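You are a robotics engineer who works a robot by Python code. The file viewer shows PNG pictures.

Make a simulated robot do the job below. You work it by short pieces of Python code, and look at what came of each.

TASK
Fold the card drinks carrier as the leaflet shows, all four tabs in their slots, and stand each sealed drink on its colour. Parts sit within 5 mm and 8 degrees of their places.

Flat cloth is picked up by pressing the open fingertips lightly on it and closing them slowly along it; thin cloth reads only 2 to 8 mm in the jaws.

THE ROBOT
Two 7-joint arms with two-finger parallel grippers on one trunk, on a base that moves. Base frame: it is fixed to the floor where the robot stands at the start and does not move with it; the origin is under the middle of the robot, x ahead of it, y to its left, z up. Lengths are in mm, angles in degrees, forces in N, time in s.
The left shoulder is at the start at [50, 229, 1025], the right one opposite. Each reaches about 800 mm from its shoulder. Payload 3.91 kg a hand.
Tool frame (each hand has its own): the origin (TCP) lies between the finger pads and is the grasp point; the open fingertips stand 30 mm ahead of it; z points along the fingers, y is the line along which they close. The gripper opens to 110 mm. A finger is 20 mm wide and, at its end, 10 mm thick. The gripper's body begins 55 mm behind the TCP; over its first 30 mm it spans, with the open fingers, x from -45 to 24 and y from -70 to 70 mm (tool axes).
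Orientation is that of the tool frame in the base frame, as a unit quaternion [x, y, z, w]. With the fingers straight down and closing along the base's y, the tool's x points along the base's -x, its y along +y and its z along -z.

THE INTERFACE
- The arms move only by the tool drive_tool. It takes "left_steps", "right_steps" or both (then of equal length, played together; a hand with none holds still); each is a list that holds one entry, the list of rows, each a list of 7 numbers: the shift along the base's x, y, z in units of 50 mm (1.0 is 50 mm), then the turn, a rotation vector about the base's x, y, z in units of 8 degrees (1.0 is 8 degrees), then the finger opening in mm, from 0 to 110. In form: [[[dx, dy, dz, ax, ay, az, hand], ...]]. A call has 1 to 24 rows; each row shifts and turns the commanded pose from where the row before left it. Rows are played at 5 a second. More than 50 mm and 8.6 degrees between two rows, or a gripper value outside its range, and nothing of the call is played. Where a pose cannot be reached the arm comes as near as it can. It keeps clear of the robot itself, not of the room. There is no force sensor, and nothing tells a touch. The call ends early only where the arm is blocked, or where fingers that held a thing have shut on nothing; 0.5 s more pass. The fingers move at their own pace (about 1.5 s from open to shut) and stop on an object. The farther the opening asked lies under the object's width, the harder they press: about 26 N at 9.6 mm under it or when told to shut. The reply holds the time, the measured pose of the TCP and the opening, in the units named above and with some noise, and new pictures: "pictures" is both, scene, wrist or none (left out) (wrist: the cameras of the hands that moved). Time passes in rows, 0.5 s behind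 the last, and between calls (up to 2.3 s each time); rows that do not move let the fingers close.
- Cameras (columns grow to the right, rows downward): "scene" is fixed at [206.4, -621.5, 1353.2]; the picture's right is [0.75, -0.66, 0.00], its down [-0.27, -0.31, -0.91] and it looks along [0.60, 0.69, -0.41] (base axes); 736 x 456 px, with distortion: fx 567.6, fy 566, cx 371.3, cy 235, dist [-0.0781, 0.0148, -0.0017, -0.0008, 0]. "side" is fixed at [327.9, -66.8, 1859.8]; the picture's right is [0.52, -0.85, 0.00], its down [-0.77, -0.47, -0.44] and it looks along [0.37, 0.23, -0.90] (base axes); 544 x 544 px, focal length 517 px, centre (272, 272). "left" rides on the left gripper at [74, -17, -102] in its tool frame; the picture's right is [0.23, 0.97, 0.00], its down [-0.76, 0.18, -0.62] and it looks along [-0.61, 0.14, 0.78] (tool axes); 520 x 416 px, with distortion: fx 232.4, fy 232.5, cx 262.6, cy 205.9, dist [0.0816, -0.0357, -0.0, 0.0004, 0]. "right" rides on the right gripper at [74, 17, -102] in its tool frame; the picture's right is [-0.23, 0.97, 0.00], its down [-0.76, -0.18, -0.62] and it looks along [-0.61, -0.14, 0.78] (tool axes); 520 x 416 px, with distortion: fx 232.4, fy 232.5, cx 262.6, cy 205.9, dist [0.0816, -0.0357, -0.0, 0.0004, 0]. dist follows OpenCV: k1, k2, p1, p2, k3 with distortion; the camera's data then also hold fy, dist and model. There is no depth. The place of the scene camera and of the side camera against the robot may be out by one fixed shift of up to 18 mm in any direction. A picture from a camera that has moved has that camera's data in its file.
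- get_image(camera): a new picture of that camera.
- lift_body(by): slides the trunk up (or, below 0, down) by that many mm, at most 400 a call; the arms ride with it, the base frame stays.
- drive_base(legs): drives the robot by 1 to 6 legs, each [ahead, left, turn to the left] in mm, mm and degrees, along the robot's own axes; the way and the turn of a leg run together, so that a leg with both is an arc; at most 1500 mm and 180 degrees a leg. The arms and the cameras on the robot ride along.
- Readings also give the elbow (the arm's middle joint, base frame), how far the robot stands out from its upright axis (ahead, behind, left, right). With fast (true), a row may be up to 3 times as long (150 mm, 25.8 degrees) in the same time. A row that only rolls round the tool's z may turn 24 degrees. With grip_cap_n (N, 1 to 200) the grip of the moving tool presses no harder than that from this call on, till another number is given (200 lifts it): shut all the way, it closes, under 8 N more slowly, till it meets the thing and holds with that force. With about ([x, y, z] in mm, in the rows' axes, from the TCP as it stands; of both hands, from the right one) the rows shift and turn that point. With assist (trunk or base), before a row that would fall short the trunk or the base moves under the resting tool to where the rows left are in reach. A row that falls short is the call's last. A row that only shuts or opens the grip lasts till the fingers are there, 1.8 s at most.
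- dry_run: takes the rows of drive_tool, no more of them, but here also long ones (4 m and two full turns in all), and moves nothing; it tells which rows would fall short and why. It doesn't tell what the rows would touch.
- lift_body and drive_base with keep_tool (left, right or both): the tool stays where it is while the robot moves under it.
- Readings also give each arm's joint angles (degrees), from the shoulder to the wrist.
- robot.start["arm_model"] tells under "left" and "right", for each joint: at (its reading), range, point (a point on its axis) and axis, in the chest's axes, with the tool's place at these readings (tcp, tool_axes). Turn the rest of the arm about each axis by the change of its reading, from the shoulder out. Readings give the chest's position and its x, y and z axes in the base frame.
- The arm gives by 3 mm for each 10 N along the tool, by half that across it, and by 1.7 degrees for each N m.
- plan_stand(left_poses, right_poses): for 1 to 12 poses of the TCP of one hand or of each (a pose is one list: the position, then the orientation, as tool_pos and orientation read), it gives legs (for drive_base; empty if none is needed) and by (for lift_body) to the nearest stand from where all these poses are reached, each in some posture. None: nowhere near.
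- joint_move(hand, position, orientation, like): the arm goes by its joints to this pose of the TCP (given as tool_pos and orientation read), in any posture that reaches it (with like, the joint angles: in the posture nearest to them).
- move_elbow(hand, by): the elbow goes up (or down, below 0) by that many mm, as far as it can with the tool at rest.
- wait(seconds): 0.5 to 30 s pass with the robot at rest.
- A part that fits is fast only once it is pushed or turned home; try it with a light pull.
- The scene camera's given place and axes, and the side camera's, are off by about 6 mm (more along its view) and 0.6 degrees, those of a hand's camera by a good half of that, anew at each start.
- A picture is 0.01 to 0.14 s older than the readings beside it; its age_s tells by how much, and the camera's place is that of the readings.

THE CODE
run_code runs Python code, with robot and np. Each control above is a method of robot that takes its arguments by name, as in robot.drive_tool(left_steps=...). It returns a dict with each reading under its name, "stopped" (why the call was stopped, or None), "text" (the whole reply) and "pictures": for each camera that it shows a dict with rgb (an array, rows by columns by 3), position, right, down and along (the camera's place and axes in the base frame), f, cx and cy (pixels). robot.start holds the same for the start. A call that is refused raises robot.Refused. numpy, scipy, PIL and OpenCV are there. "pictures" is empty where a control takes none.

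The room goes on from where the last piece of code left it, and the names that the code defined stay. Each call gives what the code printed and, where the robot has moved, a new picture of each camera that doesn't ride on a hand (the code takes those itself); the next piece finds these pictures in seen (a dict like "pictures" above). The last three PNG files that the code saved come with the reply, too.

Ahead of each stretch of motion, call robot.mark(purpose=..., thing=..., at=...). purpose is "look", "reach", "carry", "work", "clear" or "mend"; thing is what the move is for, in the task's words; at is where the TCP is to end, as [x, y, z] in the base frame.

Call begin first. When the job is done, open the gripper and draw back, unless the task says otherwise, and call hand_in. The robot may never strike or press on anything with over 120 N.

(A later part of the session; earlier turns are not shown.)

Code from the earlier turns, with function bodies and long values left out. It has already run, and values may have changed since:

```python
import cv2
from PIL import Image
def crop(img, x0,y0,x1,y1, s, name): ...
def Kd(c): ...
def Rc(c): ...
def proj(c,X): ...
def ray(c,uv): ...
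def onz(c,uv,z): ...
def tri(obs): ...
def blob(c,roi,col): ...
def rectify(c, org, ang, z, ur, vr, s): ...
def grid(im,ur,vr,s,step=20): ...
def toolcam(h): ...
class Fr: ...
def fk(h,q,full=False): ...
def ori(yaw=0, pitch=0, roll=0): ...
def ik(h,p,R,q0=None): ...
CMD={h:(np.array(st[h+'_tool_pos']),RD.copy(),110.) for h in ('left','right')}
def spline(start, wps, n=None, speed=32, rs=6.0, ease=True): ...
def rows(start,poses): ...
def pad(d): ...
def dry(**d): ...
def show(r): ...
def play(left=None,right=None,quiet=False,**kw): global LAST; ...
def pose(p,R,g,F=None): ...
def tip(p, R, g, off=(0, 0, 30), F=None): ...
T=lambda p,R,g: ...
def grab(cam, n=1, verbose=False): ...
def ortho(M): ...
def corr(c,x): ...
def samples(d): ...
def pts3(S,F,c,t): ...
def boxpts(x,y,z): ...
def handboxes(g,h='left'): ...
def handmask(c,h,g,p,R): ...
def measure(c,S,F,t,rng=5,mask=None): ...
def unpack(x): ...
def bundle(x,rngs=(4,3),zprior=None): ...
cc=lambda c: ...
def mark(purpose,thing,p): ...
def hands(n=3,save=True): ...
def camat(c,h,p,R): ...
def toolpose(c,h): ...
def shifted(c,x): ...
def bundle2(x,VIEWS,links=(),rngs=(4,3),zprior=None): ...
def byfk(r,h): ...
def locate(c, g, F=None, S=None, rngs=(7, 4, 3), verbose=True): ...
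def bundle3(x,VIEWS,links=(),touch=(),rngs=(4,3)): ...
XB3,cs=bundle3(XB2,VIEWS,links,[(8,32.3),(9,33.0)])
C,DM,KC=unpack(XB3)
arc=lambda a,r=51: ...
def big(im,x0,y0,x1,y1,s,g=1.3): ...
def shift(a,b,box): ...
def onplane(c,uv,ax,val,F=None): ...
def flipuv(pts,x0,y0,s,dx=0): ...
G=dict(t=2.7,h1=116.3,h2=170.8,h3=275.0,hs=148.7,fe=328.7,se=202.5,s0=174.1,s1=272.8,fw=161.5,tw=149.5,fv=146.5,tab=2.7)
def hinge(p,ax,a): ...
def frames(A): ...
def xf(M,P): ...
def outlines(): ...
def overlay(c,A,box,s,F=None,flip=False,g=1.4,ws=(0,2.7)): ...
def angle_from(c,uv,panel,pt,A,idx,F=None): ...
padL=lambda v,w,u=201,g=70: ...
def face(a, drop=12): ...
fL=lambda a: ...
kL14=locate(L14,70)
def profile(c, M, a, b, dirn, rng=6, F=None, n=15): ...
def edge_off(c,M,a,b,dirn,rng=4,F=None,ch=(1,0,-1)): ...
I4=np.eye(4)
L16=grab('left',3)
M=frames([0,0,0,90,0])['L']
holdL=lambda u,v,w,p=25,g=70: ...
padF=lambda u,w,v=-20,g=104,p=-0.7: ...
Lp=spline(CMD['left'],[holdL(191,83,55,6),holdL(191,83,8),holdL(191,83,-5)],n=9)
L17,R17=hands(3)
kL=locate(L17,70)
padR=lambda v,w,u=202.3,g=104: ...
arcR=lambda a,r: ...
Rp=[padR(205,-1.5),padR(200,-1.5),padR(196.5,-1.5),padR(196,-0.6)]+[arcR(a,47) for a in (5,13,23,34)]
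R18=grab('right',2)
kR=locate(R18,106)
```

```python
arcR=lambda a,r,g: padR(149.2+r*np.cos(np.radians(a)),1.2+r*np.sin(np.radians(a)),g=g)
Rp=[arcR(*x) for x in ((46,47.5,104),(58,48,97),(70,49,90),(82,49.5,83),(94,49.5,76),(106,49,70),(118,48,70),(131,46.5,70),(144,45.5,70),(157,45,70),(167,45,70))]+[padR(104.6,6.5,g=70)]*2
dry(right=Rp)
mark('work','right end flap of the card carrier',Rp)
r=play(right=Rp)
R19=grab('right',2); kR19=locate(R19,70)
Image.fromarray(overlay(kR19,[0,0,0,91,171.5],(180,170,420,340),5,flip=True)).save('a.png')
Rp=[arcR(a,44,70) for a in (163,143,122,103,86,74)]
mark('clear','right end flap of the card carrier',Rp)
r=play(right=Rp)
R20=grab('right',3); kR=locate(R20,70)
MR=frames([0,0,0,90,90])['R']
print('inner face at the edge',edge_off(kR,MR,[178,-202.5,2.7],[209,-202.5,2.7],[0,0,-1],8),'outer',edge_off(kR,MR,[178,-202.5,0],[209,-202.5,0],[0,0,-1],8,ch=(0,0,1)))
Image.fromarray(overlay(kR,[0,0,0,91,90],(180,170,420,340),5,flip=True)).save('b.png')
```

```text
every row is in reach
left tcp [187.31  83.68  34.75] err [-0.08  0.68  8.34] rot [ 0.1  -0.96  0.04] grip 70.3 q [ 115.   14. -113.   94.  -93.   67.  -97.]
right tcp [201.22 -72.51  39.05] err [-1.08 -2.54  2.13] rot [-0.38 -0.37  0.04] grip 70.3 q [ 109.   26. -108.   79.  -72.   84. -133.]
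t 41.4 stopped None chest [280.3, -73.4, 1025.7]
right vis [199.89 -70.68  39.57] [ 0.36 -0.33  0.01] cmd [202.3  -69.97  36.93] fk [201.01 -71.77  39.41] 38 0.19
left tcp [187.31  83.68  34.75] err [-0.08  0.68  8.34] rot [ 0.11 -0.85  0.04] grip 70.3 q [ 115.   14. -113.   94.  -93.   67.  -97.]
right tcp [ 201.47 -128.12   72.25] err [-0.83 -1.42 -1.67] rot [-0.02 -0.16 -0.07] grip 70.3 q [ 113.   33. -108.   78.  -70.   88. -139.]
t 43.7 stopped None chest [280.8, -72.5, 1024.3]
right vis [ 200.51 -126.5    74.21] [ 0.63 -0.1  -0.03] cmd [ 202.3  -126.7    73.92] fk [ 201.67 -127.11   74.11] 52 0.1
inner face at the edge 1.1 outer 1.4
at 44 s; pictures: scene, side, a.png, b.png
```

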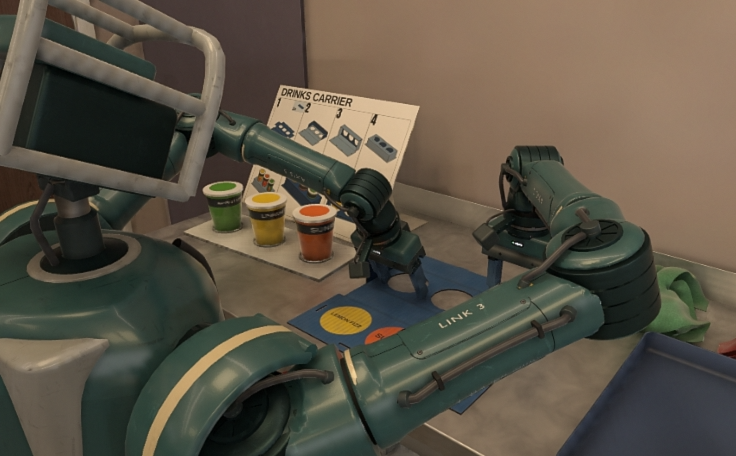

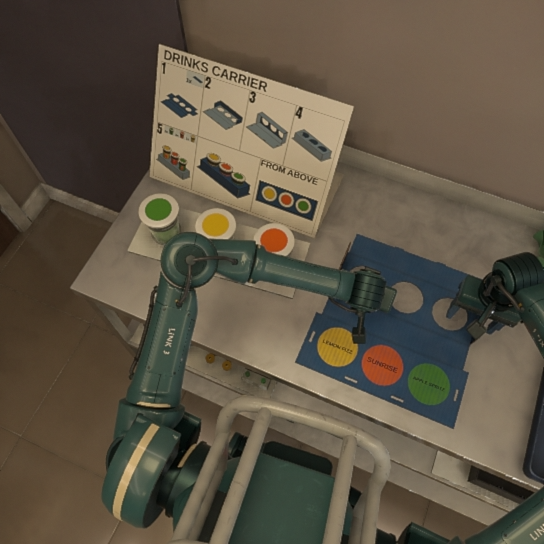

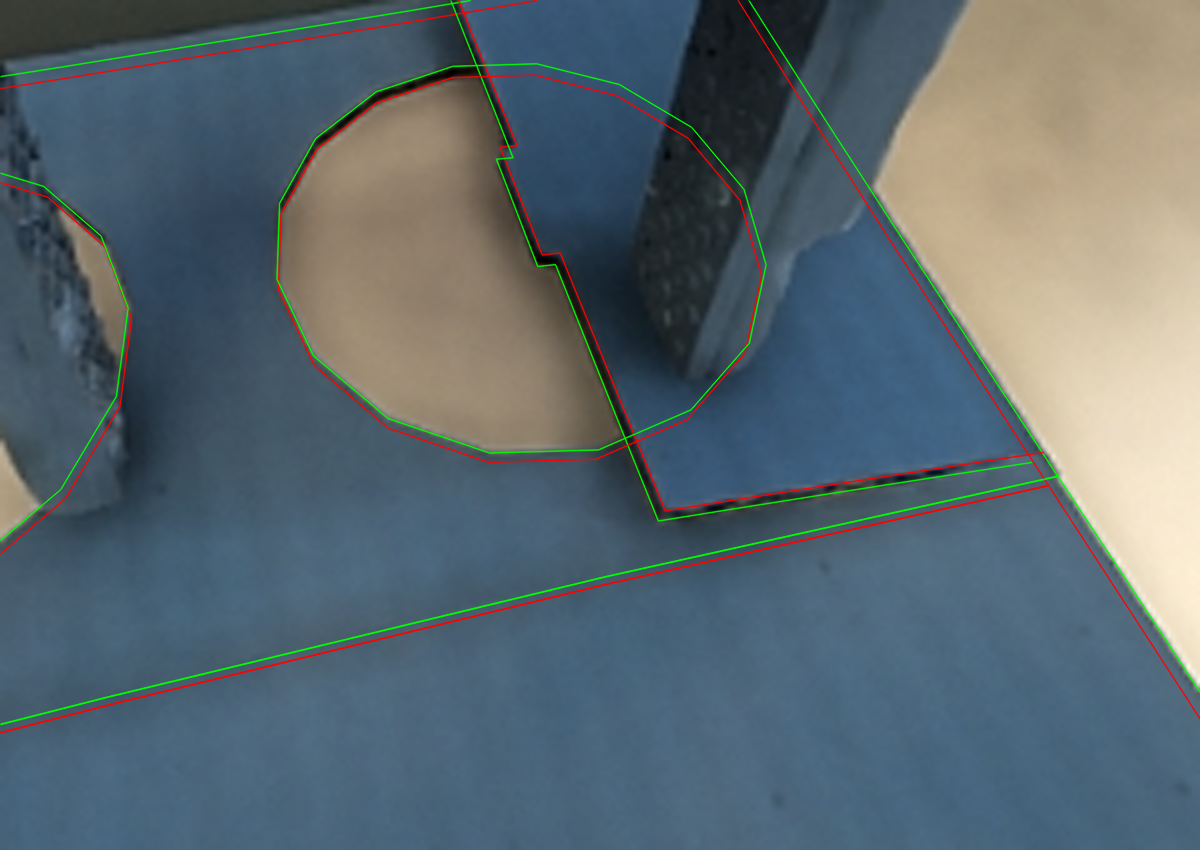

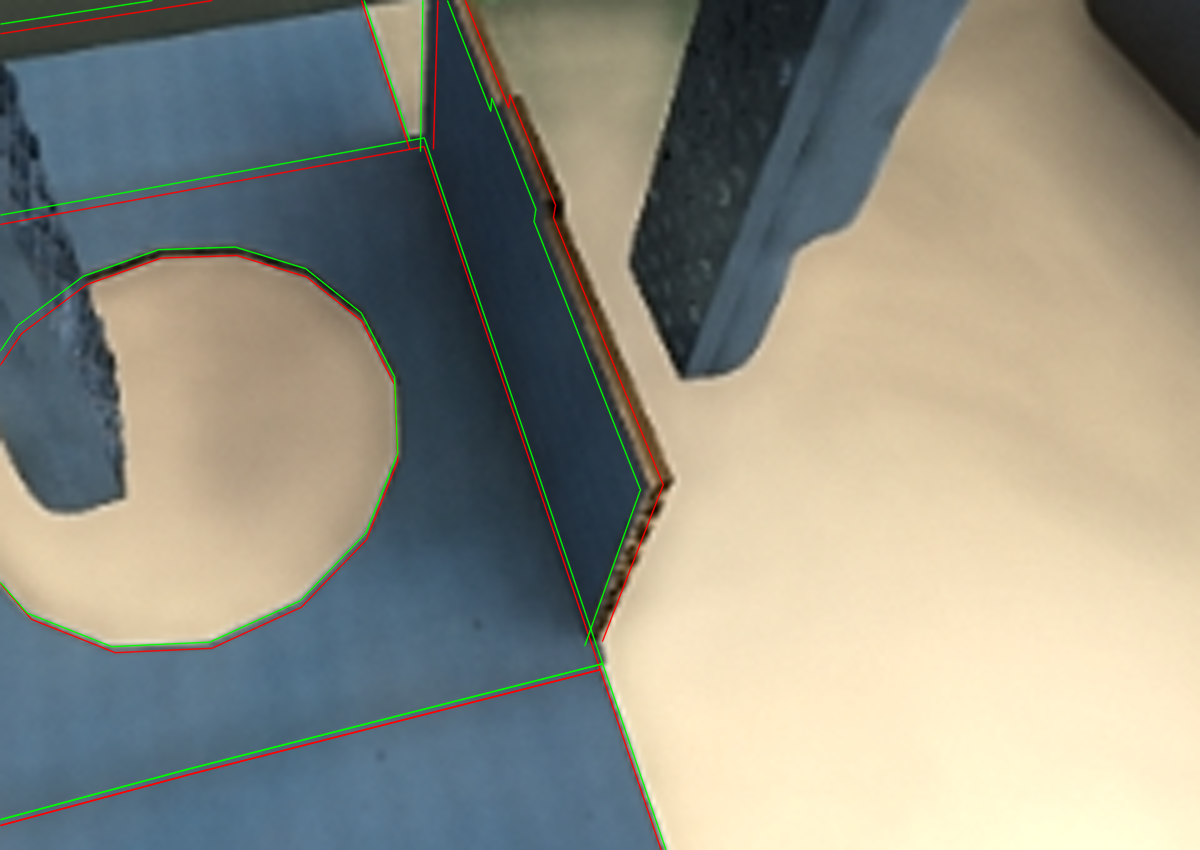

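```python
L20=grab('left',6); kL=locate(L20,70); R20=grab('right',6); kR=locate(R20,70)
def strip(c,M,o,e1,e2,r1,r2,s=14,F=None,g=1.7):
    F=F or C; a=np.arange(r1[0],r1[1],1/s); b=np.arange(r2[1],r2[0],-1/s); A,B=np.meshgrid(a,b)
    P=np.array(o,float)+A[...,None]*np.array(e1,float)+B[...,None]*np.array(e2,float)
    uv=proj(c,F.w(xf(M,P.reshape(-1,3)))).reshape(A.shape+(2,)).astype(np.float32)
    im=np.clip(cv2.remap(c['rgb'].astype(np.float32),uv[...,0],uv[...,1],cv2.INTER_CUBIC)*g,0,255).astype(np.uint8)
    for x in (-1.35,1.35): im[::6,int(round((x-r1[0])*s))]=(0,255,0)
    return im
ims=[strip(k,I4,[174.1,v,0],[0,-1,0],[0,0,1],(-8,8),(-4,60)) for k,v in ((kL14,149.5),(locate(L16,70,verbose=False),149.5),(kL,149.5),(kR,-149.5))]
Image.fromarray(np.hstack(ims)).save('a.png')
ims=[strip(k,I4,[0,v,54.4],[0,-1,0],[1,0,0],(-8,8),(170,240)) for k,v in ((kL14,149.5),(locate(L16,70,verbose=False),149.5),(kR,-149.5))]+[strip(k,I4,[0,v,2.7],[0,-1,0],[1,0,0],(-8,8),(30,100)) for k,v in ((cs[2],149.5),(cs[3],149.5),(cs[3],-149.5))]
Image.fromarray(np.hstack(ims)).save('b.png')
```

```text
left vis [186.51  84.02  34.19] [  0.14 -25.73   0.2 ] cmd [187.38  83.    26.42] fk [188.31  84.41  33.96] 53 0.18
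right vis [ 200.49 -126.51   74.2 ] [ 0.63 -0.11 -0.04] cmd [ 202.3  -126.7    73.92] fk [ 201.67 -127.11   74.11] 52 0.11
at 44 s; pictures: a.png, b.png
```

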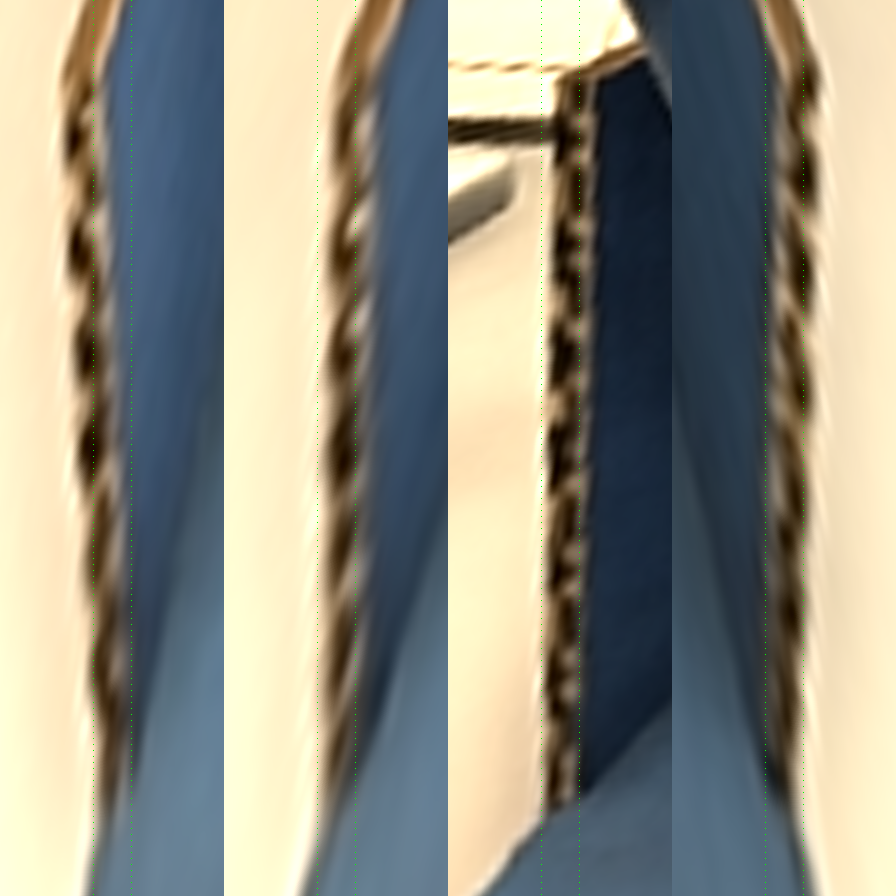

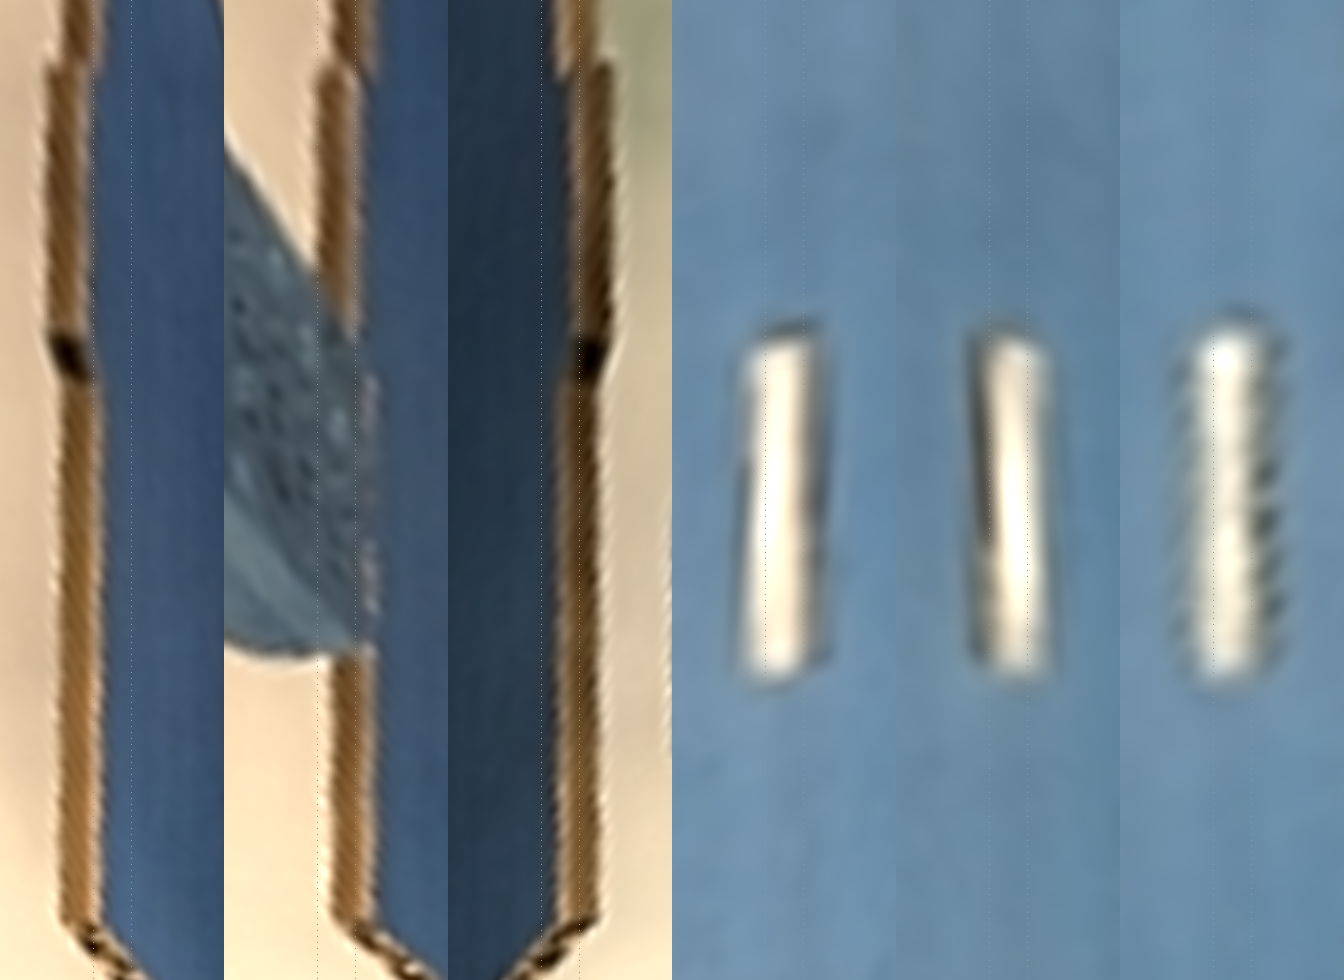

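```python
Rp=[arcR(a,44,70) for a in (92,114,136,156,168)]+[padR(105.4,6.2,g=70)]*2+[arcR(a,44,70) for a in (163,143,122,103,86)]+[padR(159,50,g=70),padR(160,62,g=70)]
mark('work','right end flap of the card carrier',Rp)
r=play(right=Rp)
R21=grab('right',4); kR=locate(R21,70)
print('inner face at the edge',edge_off(kR,MR,[178,-202.5,2.7],[195,-202.5,2.7],[0,0,-1],8),'outer',edge_off(kR,MR,[178,-202.5,0],[195,-202.5,0],[0,0,-1],5,ch=(0,0,1)))
Image.fromarray(np.hstack([strip(kR,I4,[174.1,-149.5,0],[0,-1,0],[0,0,1],(-8,8),(-4,60)),strip(kR,I4,[0,-149.5,54.4],[0,-1,0],[1,0,0],(-8,8),(170,234))])).save('a.png')
```

```text
left tcp [187.31  83.68  34.75] err [-0.08  0.68  8.34] rot [ 0.11 -0.85  0.04] grip 70.3 q [ 115.   14. -113.   94.  -93.   67.  -97.]
right tcp [ 201.27 -128.09   90.55] err [-1.03 -2.72 -1.87] rot [-0.02 -0.16 -0.07] grip 70.3 q [ 114.   33. -107.   77.  -69.   90. -140.]
t 47.0 stopped None chest [280.1, -73.4, 1025.5]
right vis [ 200.67 -125.81   92.47] [ 0.59 -0.12 -0.04] cmd [ 202.3  -125.37   92.43] fk [ 201.41 -127.55   92.98] 60 0.1
inner face at the edge -1.9 outer -1.5
at 47 s; pictures: scene, side, a.png
```

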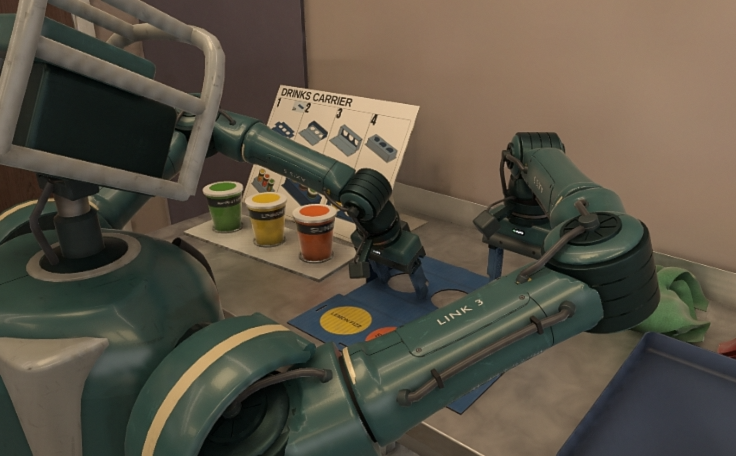

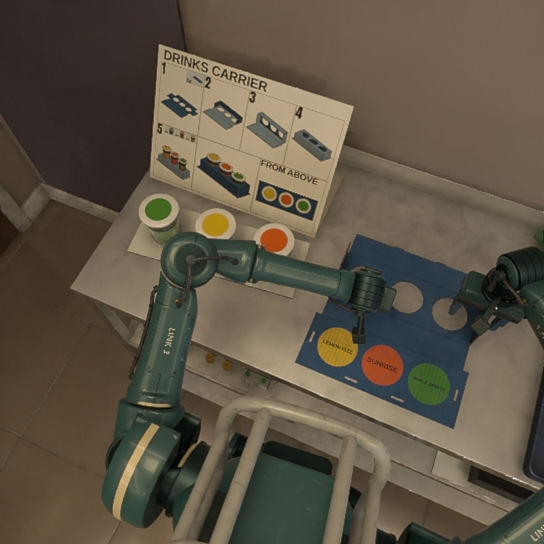

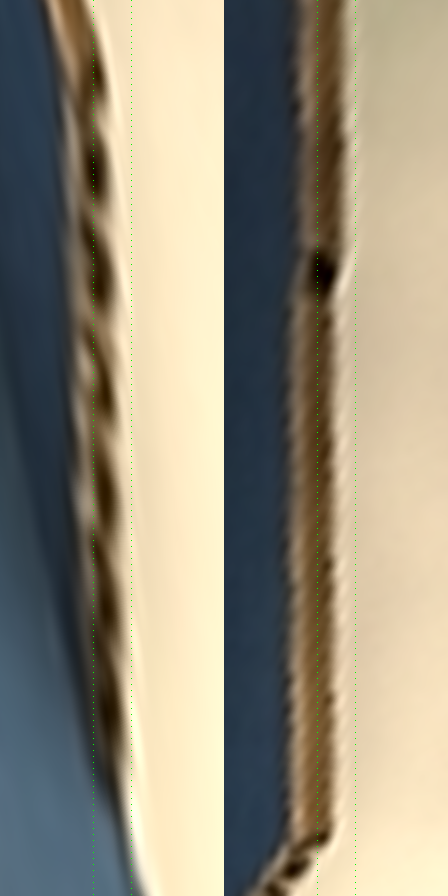

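```python
inR=lambda v,w,u=202.3,g=44: tip([u,-v,w],ori(),g,off=(0,g/2,30))
outR=lambda a,r=44: inR(149.3+r*np.cos(np.radians(a))-1.5*np.sin(np.radians(a)),1.35+r*np.sin(np.radians(a))+1.5*np.cos(np.radians(a)))
def leanR():
    global kR
    kR=locate(grab('right',3),CMD['right'][2]); a,b=edge_off(kR,MR,[178,-202.5,2.7],[190,-202.5,2.7],[0,0,-1],8),edge_off(kR,MR,[178,-202.5,0],[190,-202.5,0],[0,0,-1],5,ch=(0,0,1)); print('lean out',a,b)
    Image.fromarray(overlay(kR,[0,0,0,91,90],(140,170,380,340),5,flip=True)).save('b.png')
Rp=spline(CMD['right'],[inR(138,47)],n=3)+[outR(a) for a in (88,79,76,84,98)]
mark('mend','right end flap of the card carrier',Rp)
r=play(right=Rp); leanR()
```

```text
left tcp [187.31  83.68  34.75] err [-0.08  0.68  8.34] rot [ 0.11 -0.85  0.04] grip 70.3 q [ 115.   14. -113.   94.  -93.   67.  -97.]
right tcp [ 202.11 -167.01   72.95] err [-0.19 -3.32 -1.76] rot [-0.25 -0.33 -0.2 ] grip 44.3 q [ 112.   37. -108.   78.  -72.   90. -143.]
t 48.9 stopped None chest [280.2, -73.4, 1025.5]
right vis [ 201.23 -164.55   73.94] [-0.09 -0.2  -0.02] cmd [ 202.3  -163.69   74.71] fk [ 201.79 -165.89   74.43] 37 0.1
lean out -1.6 0.7
at 49 s; pictures: scene, side, b.png
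```

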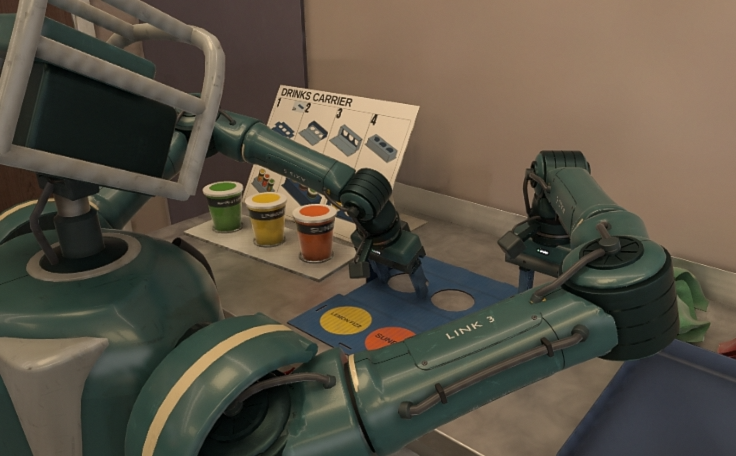

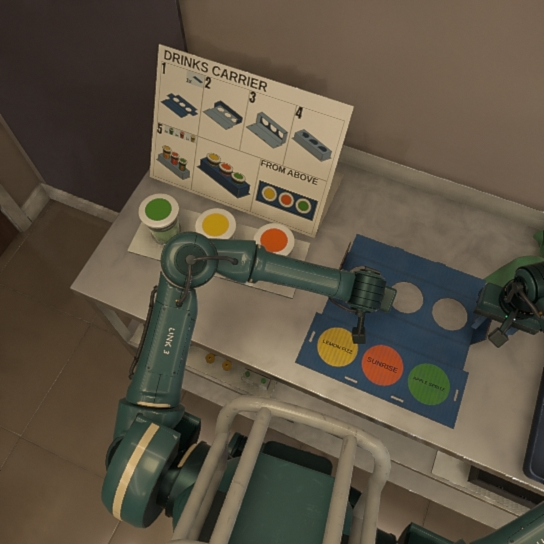

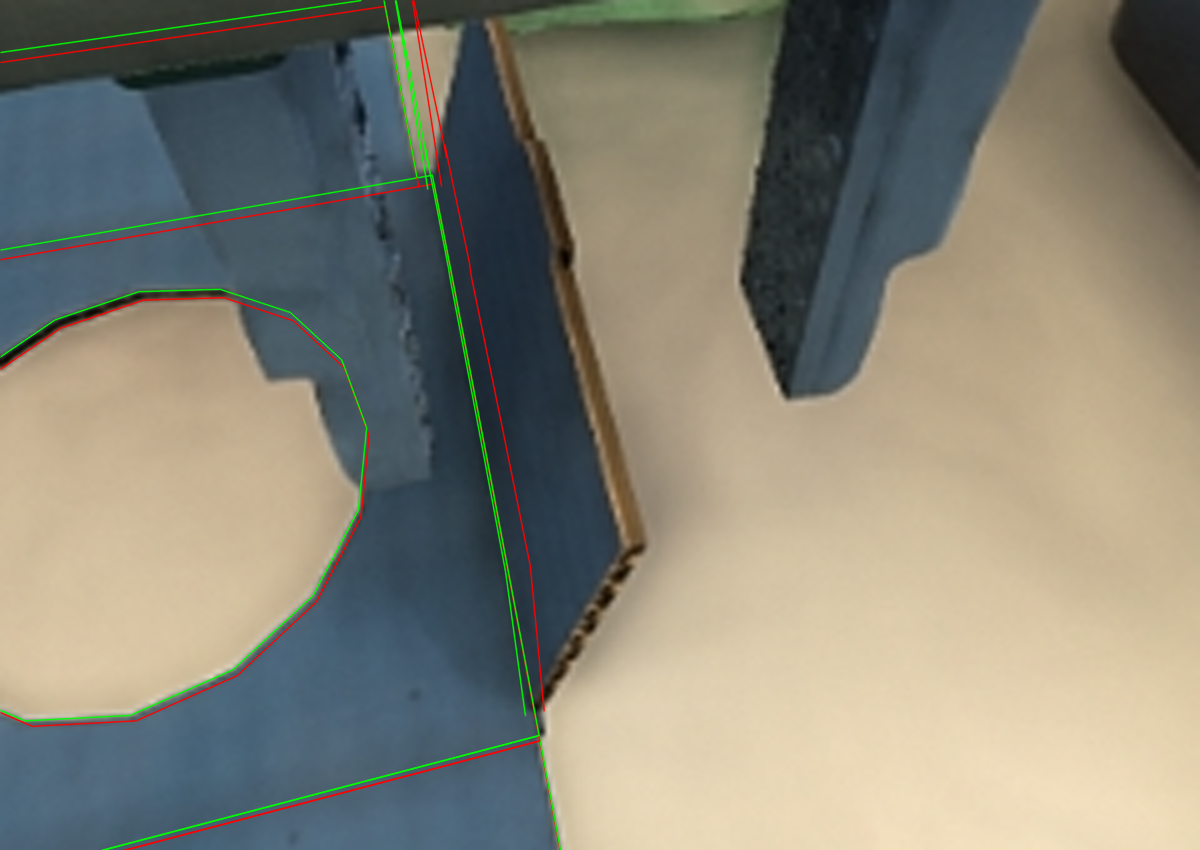

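```python
oR=lambda v,w,u=202.3,g=44: tip([u,-v,w],ori(),g,off=(0,-g/2,30))
Rp=[oR(172,44),oR(159,44),oR(152.5,44),oR(150.8,44)]
mark('mend','right end flap of the card carrier',Rp)
r=play(right=Rp); leanR()
Image.fromarray(np.hstack([strip(kR,I4,[174.1,-149.5,0],[0,-1,0],[0,0,1],(-8,8),(-4,60)),strip(kR,I4,[0,-149.5,54.4],[0,-1,0],[1,0,0],(-8,8),(170,234))])).save('a.png')
```

```text
left tcp [187.31  83.68  34.75] err [-0.08  0.68  8.34] rot [ 0.11 -0.85  0.04] grip 70.3 q [ 115.   14. -113.   94.  -93.   67.  -97.]
right tcp [ 199.98 -131.44   72.95] err [-2.32 -2.64 -1.05] rot [-0.14 -0.33 -0.2 ] grip 44.3 q [ 112.   33. -108.   79.  -71.   89. -139.]
t 50.0 stopped None chest [280.1, -73.4, 1025.3]
right vis [ 199.41 -129.26   73.35] [-0.21 -0.2  -0.03] cmd [ 202.3 -128.8   74. ] fk [ 199.56 -130.65   72.93] 49 0.11
lean out 0.2 0.5
at 50 s; pictures: scene, side, b.png, a.png
```

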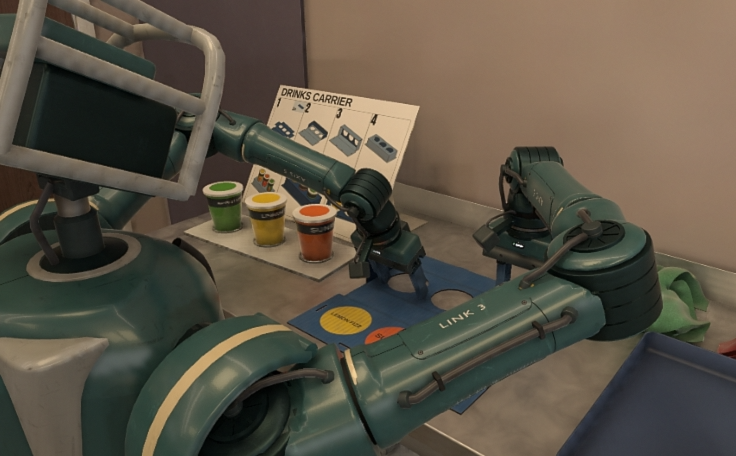

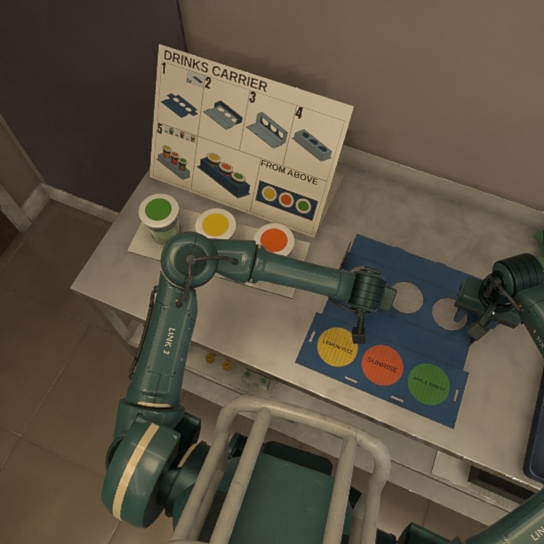

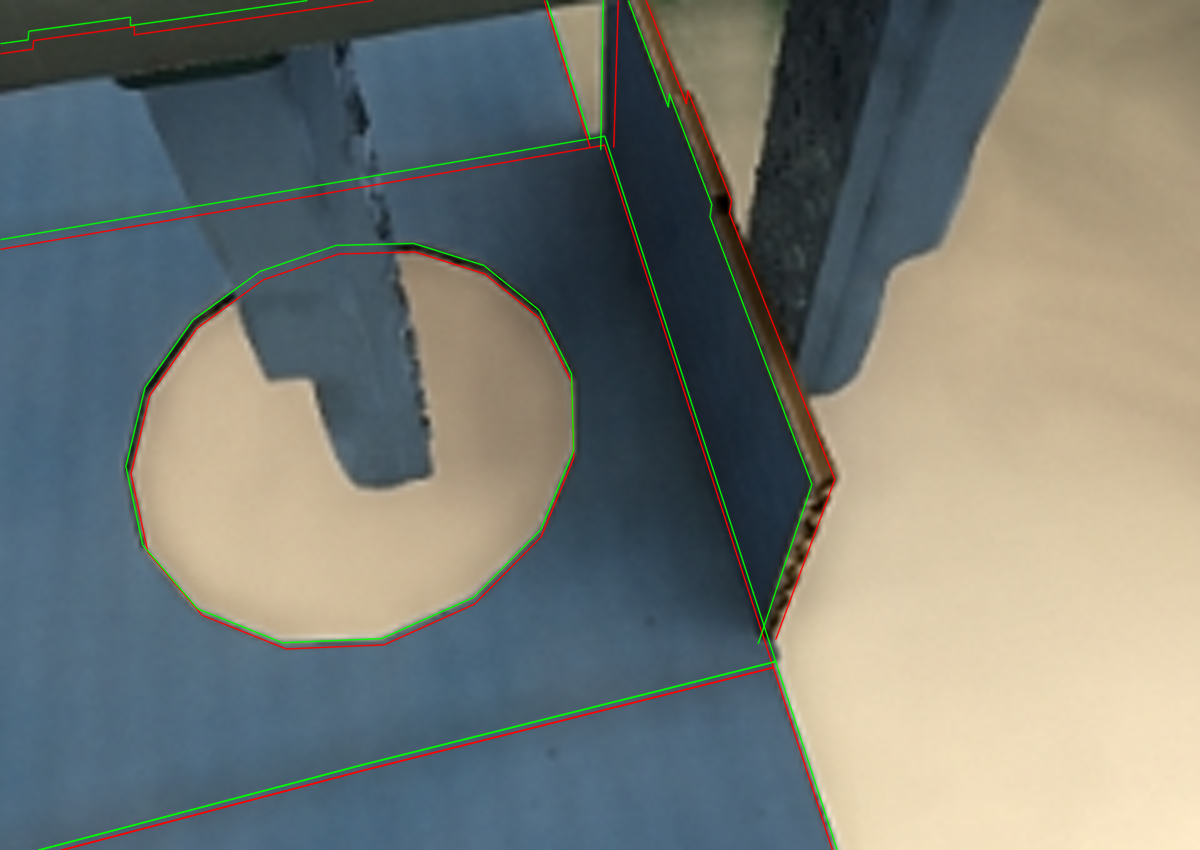

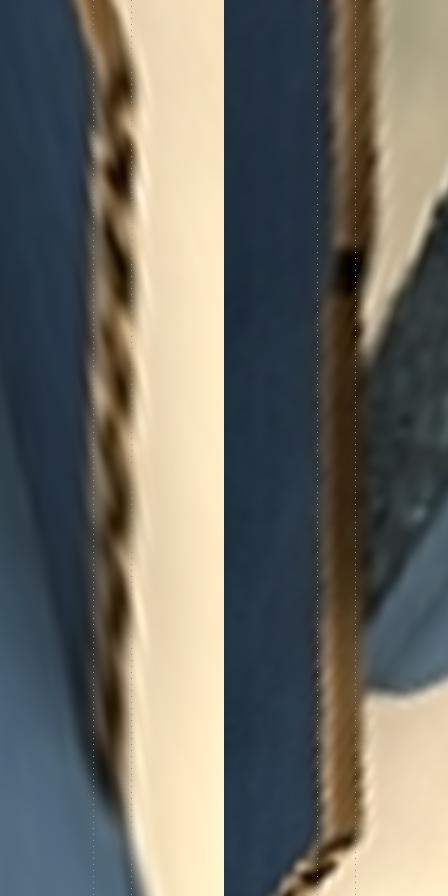

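```python
Rp=[oR(156,47),oR(159,57),oR(159,66,u=204)]
mark('clear','right end flap of the card carrier',Rp)
r=play(right=Rp); leanR()
```

```text
left tcp [187.31  83.68  34.75] err [-0.08  0.68  8.34] rot [ 0.11 -0.85  0.04] grip 70.3 q [ 115.   14. -113.   94.  -93.   67.  -97.]
right tcp [ 202.2  -137.72   94.05] err [-1.8  -0.72 -1.95] rot [-0.14 -0.33 -0.2 ] grip 44.3 q [ 114.   34. -107.   77.  -70.   91. -141.]
t 51.1 stopped None chest [280.1, -73.5, 1025.3]
right vis [ 200.86 -136.21   94.93] [-0.13 -0.31  0.  ] cmd [ 204. -137.   96.] fk [ 201.25 -137.9    95.5 ] 57 0.11
lean out 0.1 0.4
at 51 s; pictures: scene, side, b.png
```

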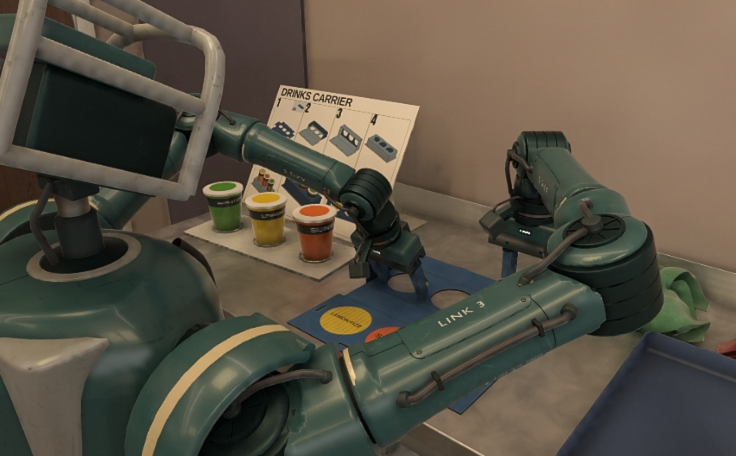

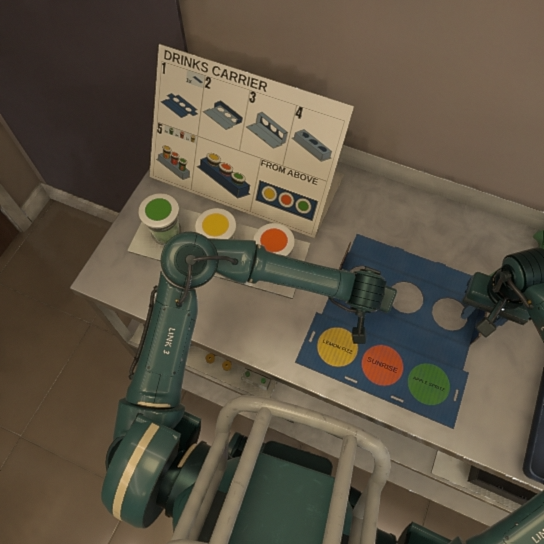

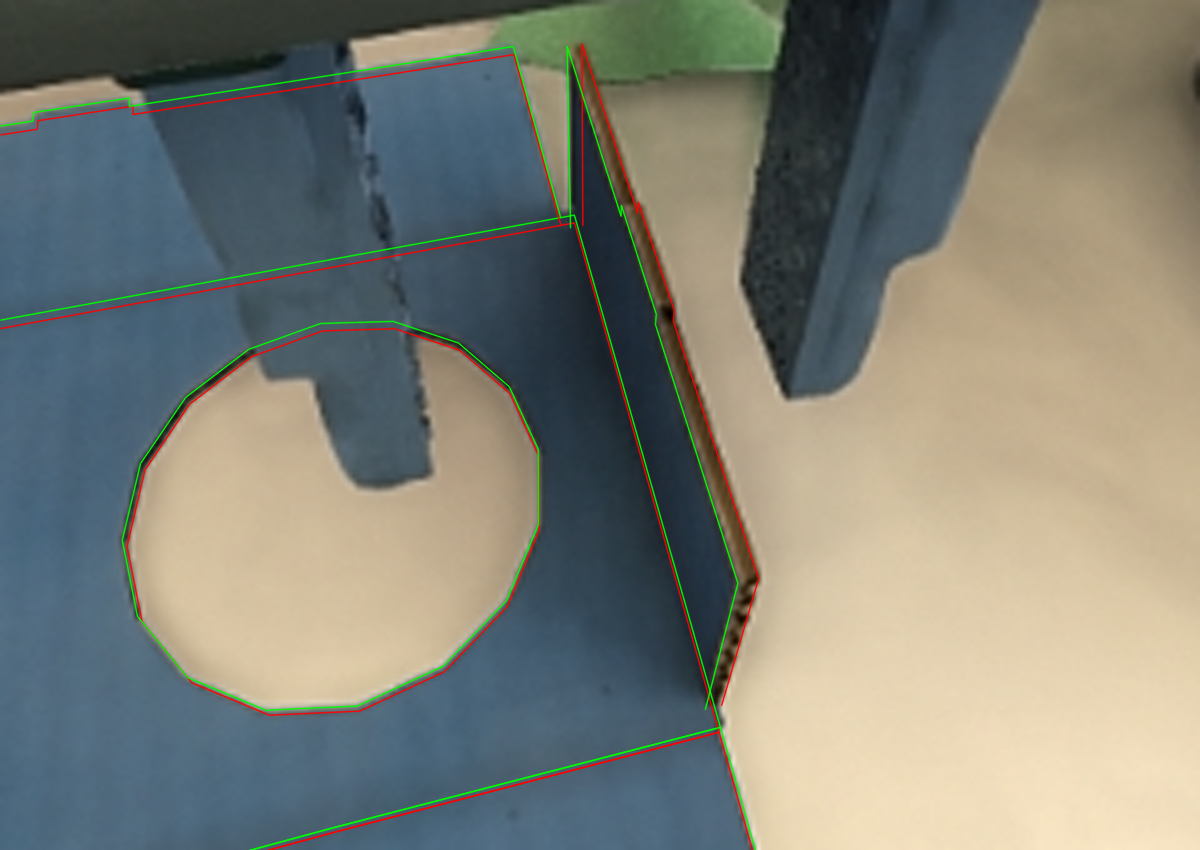

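```python
padF=lambda u,w,v=-75,g=100,p=-0.7: tip([u+2,v,w],ori(-90,p),g,off=(0,g/2,30))
Rp=spline(CMD['right'],[tip([250,-92,66],ori(-50),100),padF(334,14),padF(334,0)],n=15,rs=7.5)
print(np.abs(np.array(rows(CMD['right'],Rp))).max(0))
Rp=spline(CMD['right'],[tip([250,-92,66],ori(-50),100),padF(334,14)],n=12,ease=False)+[padF(334,4),padF(334,-0.5)]
print(np.abs(np.array(rows(CMD['right'],Rp))).max(0))
dry(right=Rp)
mark('reach','long flap of the card carrier',Rp)
r=play(right=Rp)
R22=grab('right',3); kR=locate(R22,100)
print(C.l(kR['tp'][0]+kR['tp'][1]@[0,50,30]))
Image.fromarray(overlay(kR,[0,0,0,91,90],(0,130,520,416),2.6,flip=True)).save('a.png')
```

```text
[  0.16   0.15   0.3    0.01   0.02   0.97 100.  ]
[  0.13   0.19   0.28   0.01   0.01   0.94 100.  ]
every row is in reach
left tcp [187.31  83.68  34.75] err [-0.08  0.68  8.34] rot [ 0.11 -0.85  0.04] grip 70.3 q [ 115.   14. -113.   94.  -93.   67.  -97.]
right tcp [286.71 -77.99  30.75] err [ 0.34 -2.99  0.65] rot [-0.13 -0.2  -0.35] grip 99.5 q [ 104.   11. -114.   43.  -65.   87.  -62.]
t 54.2 stopped None chest [280.6, -73.1, 1023.4]
right vis [284.34 -75.6   31.05] [ -0.54   0.05 -89.91] cmd [286.37 -75.    30.11] fk [286.12 -77.7   30.46] 52 0.2
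[334.14 -75.69   0.72]
at 54 s; pictures: scene, side, a.png
```

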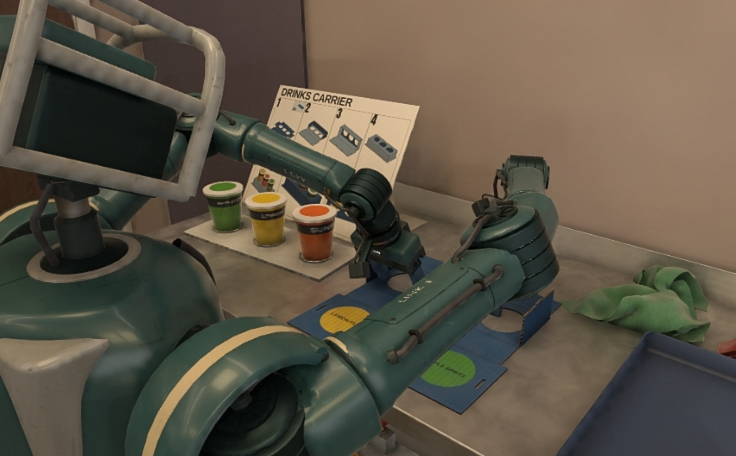

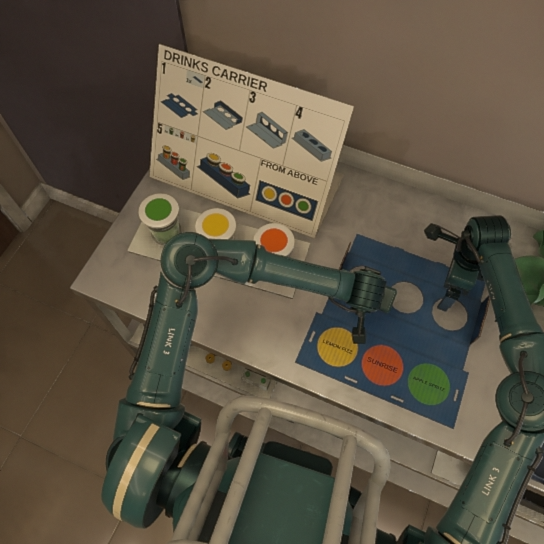

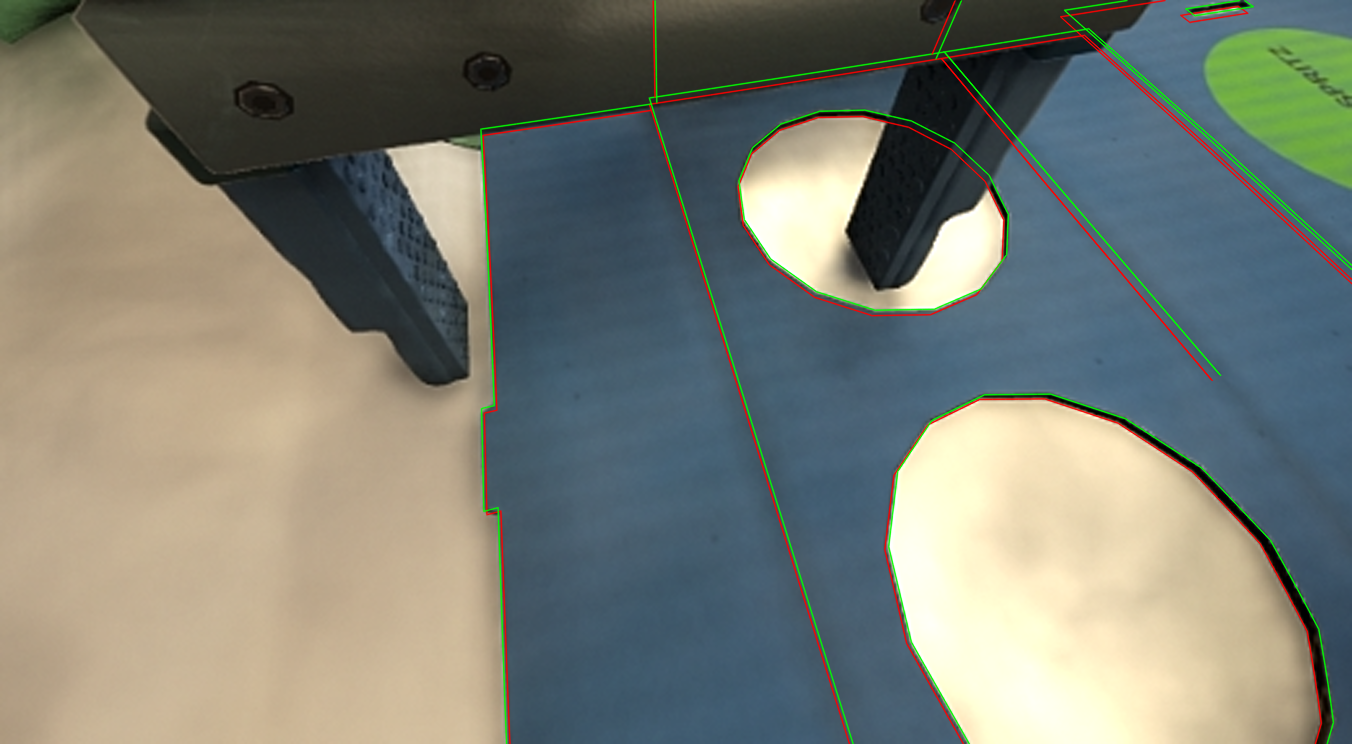

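```python
G['h3']=275.5
arcF=lambda a,r,g=100: padF(275.3+r*np.cos(np.radians(a)),1.2+r*np.sin(np.radians(a)),g=g)
Rp=[padF(331,-1.6),padF(326,-1.6),padF(322.7,-1.6),padF(322.2,-0.6)]+[arcF(a,47) for a in (5,13,23,34)]
mark('work','long flap of the card carrier',Rp)
r=play(right=Rp)
R23=grab('right',2); kR=locate(R23,102)
Image.fromarray(overlay(kR,[0,0,32,91,90],(0,130,520,416),2.6,flip=True)).save('a.png')
L23=grab('left',2); kL=locate(L23,70)
Image.fromarray(overlay(kL,[0,0,32,91,90],(0,130,520,416),2.6,flip=True)).save('b.png')
```

```text
left tcp [187.24  82.48  33.45] err [-0.15 -0.52  7.04] rot [-0.   -0.59 -0.46] grip 70.3 q [ 115.   14. -113.   94.  -93.   67.  -98.]
right tcp [266.6  -78.02  57.35] err [-0.03 -3.02 -0.74] rot [-0.29 -0.19 -0.19] grip 99.9 q [ 109.   14. -115.   52.  -63.   87.  -59.]
t 56.1 stopped None chest [280.2, -73.9, 1023.2]
right vis [270.47 -73.27  58.09] [ -0.61   0.04 -88.26] cmd [266.64 -75.    58.09] fk [265.98 -78.1   56.47] 62 0.19
left vis [187.32  83.8   34.13] [  0.35 -25.54   1.26] cmd [187.38  83.    26.42] fk [187.34  82.86  32.81] 52 0.15
at 56 s; pictures: scene, side, a.png, b.png
```

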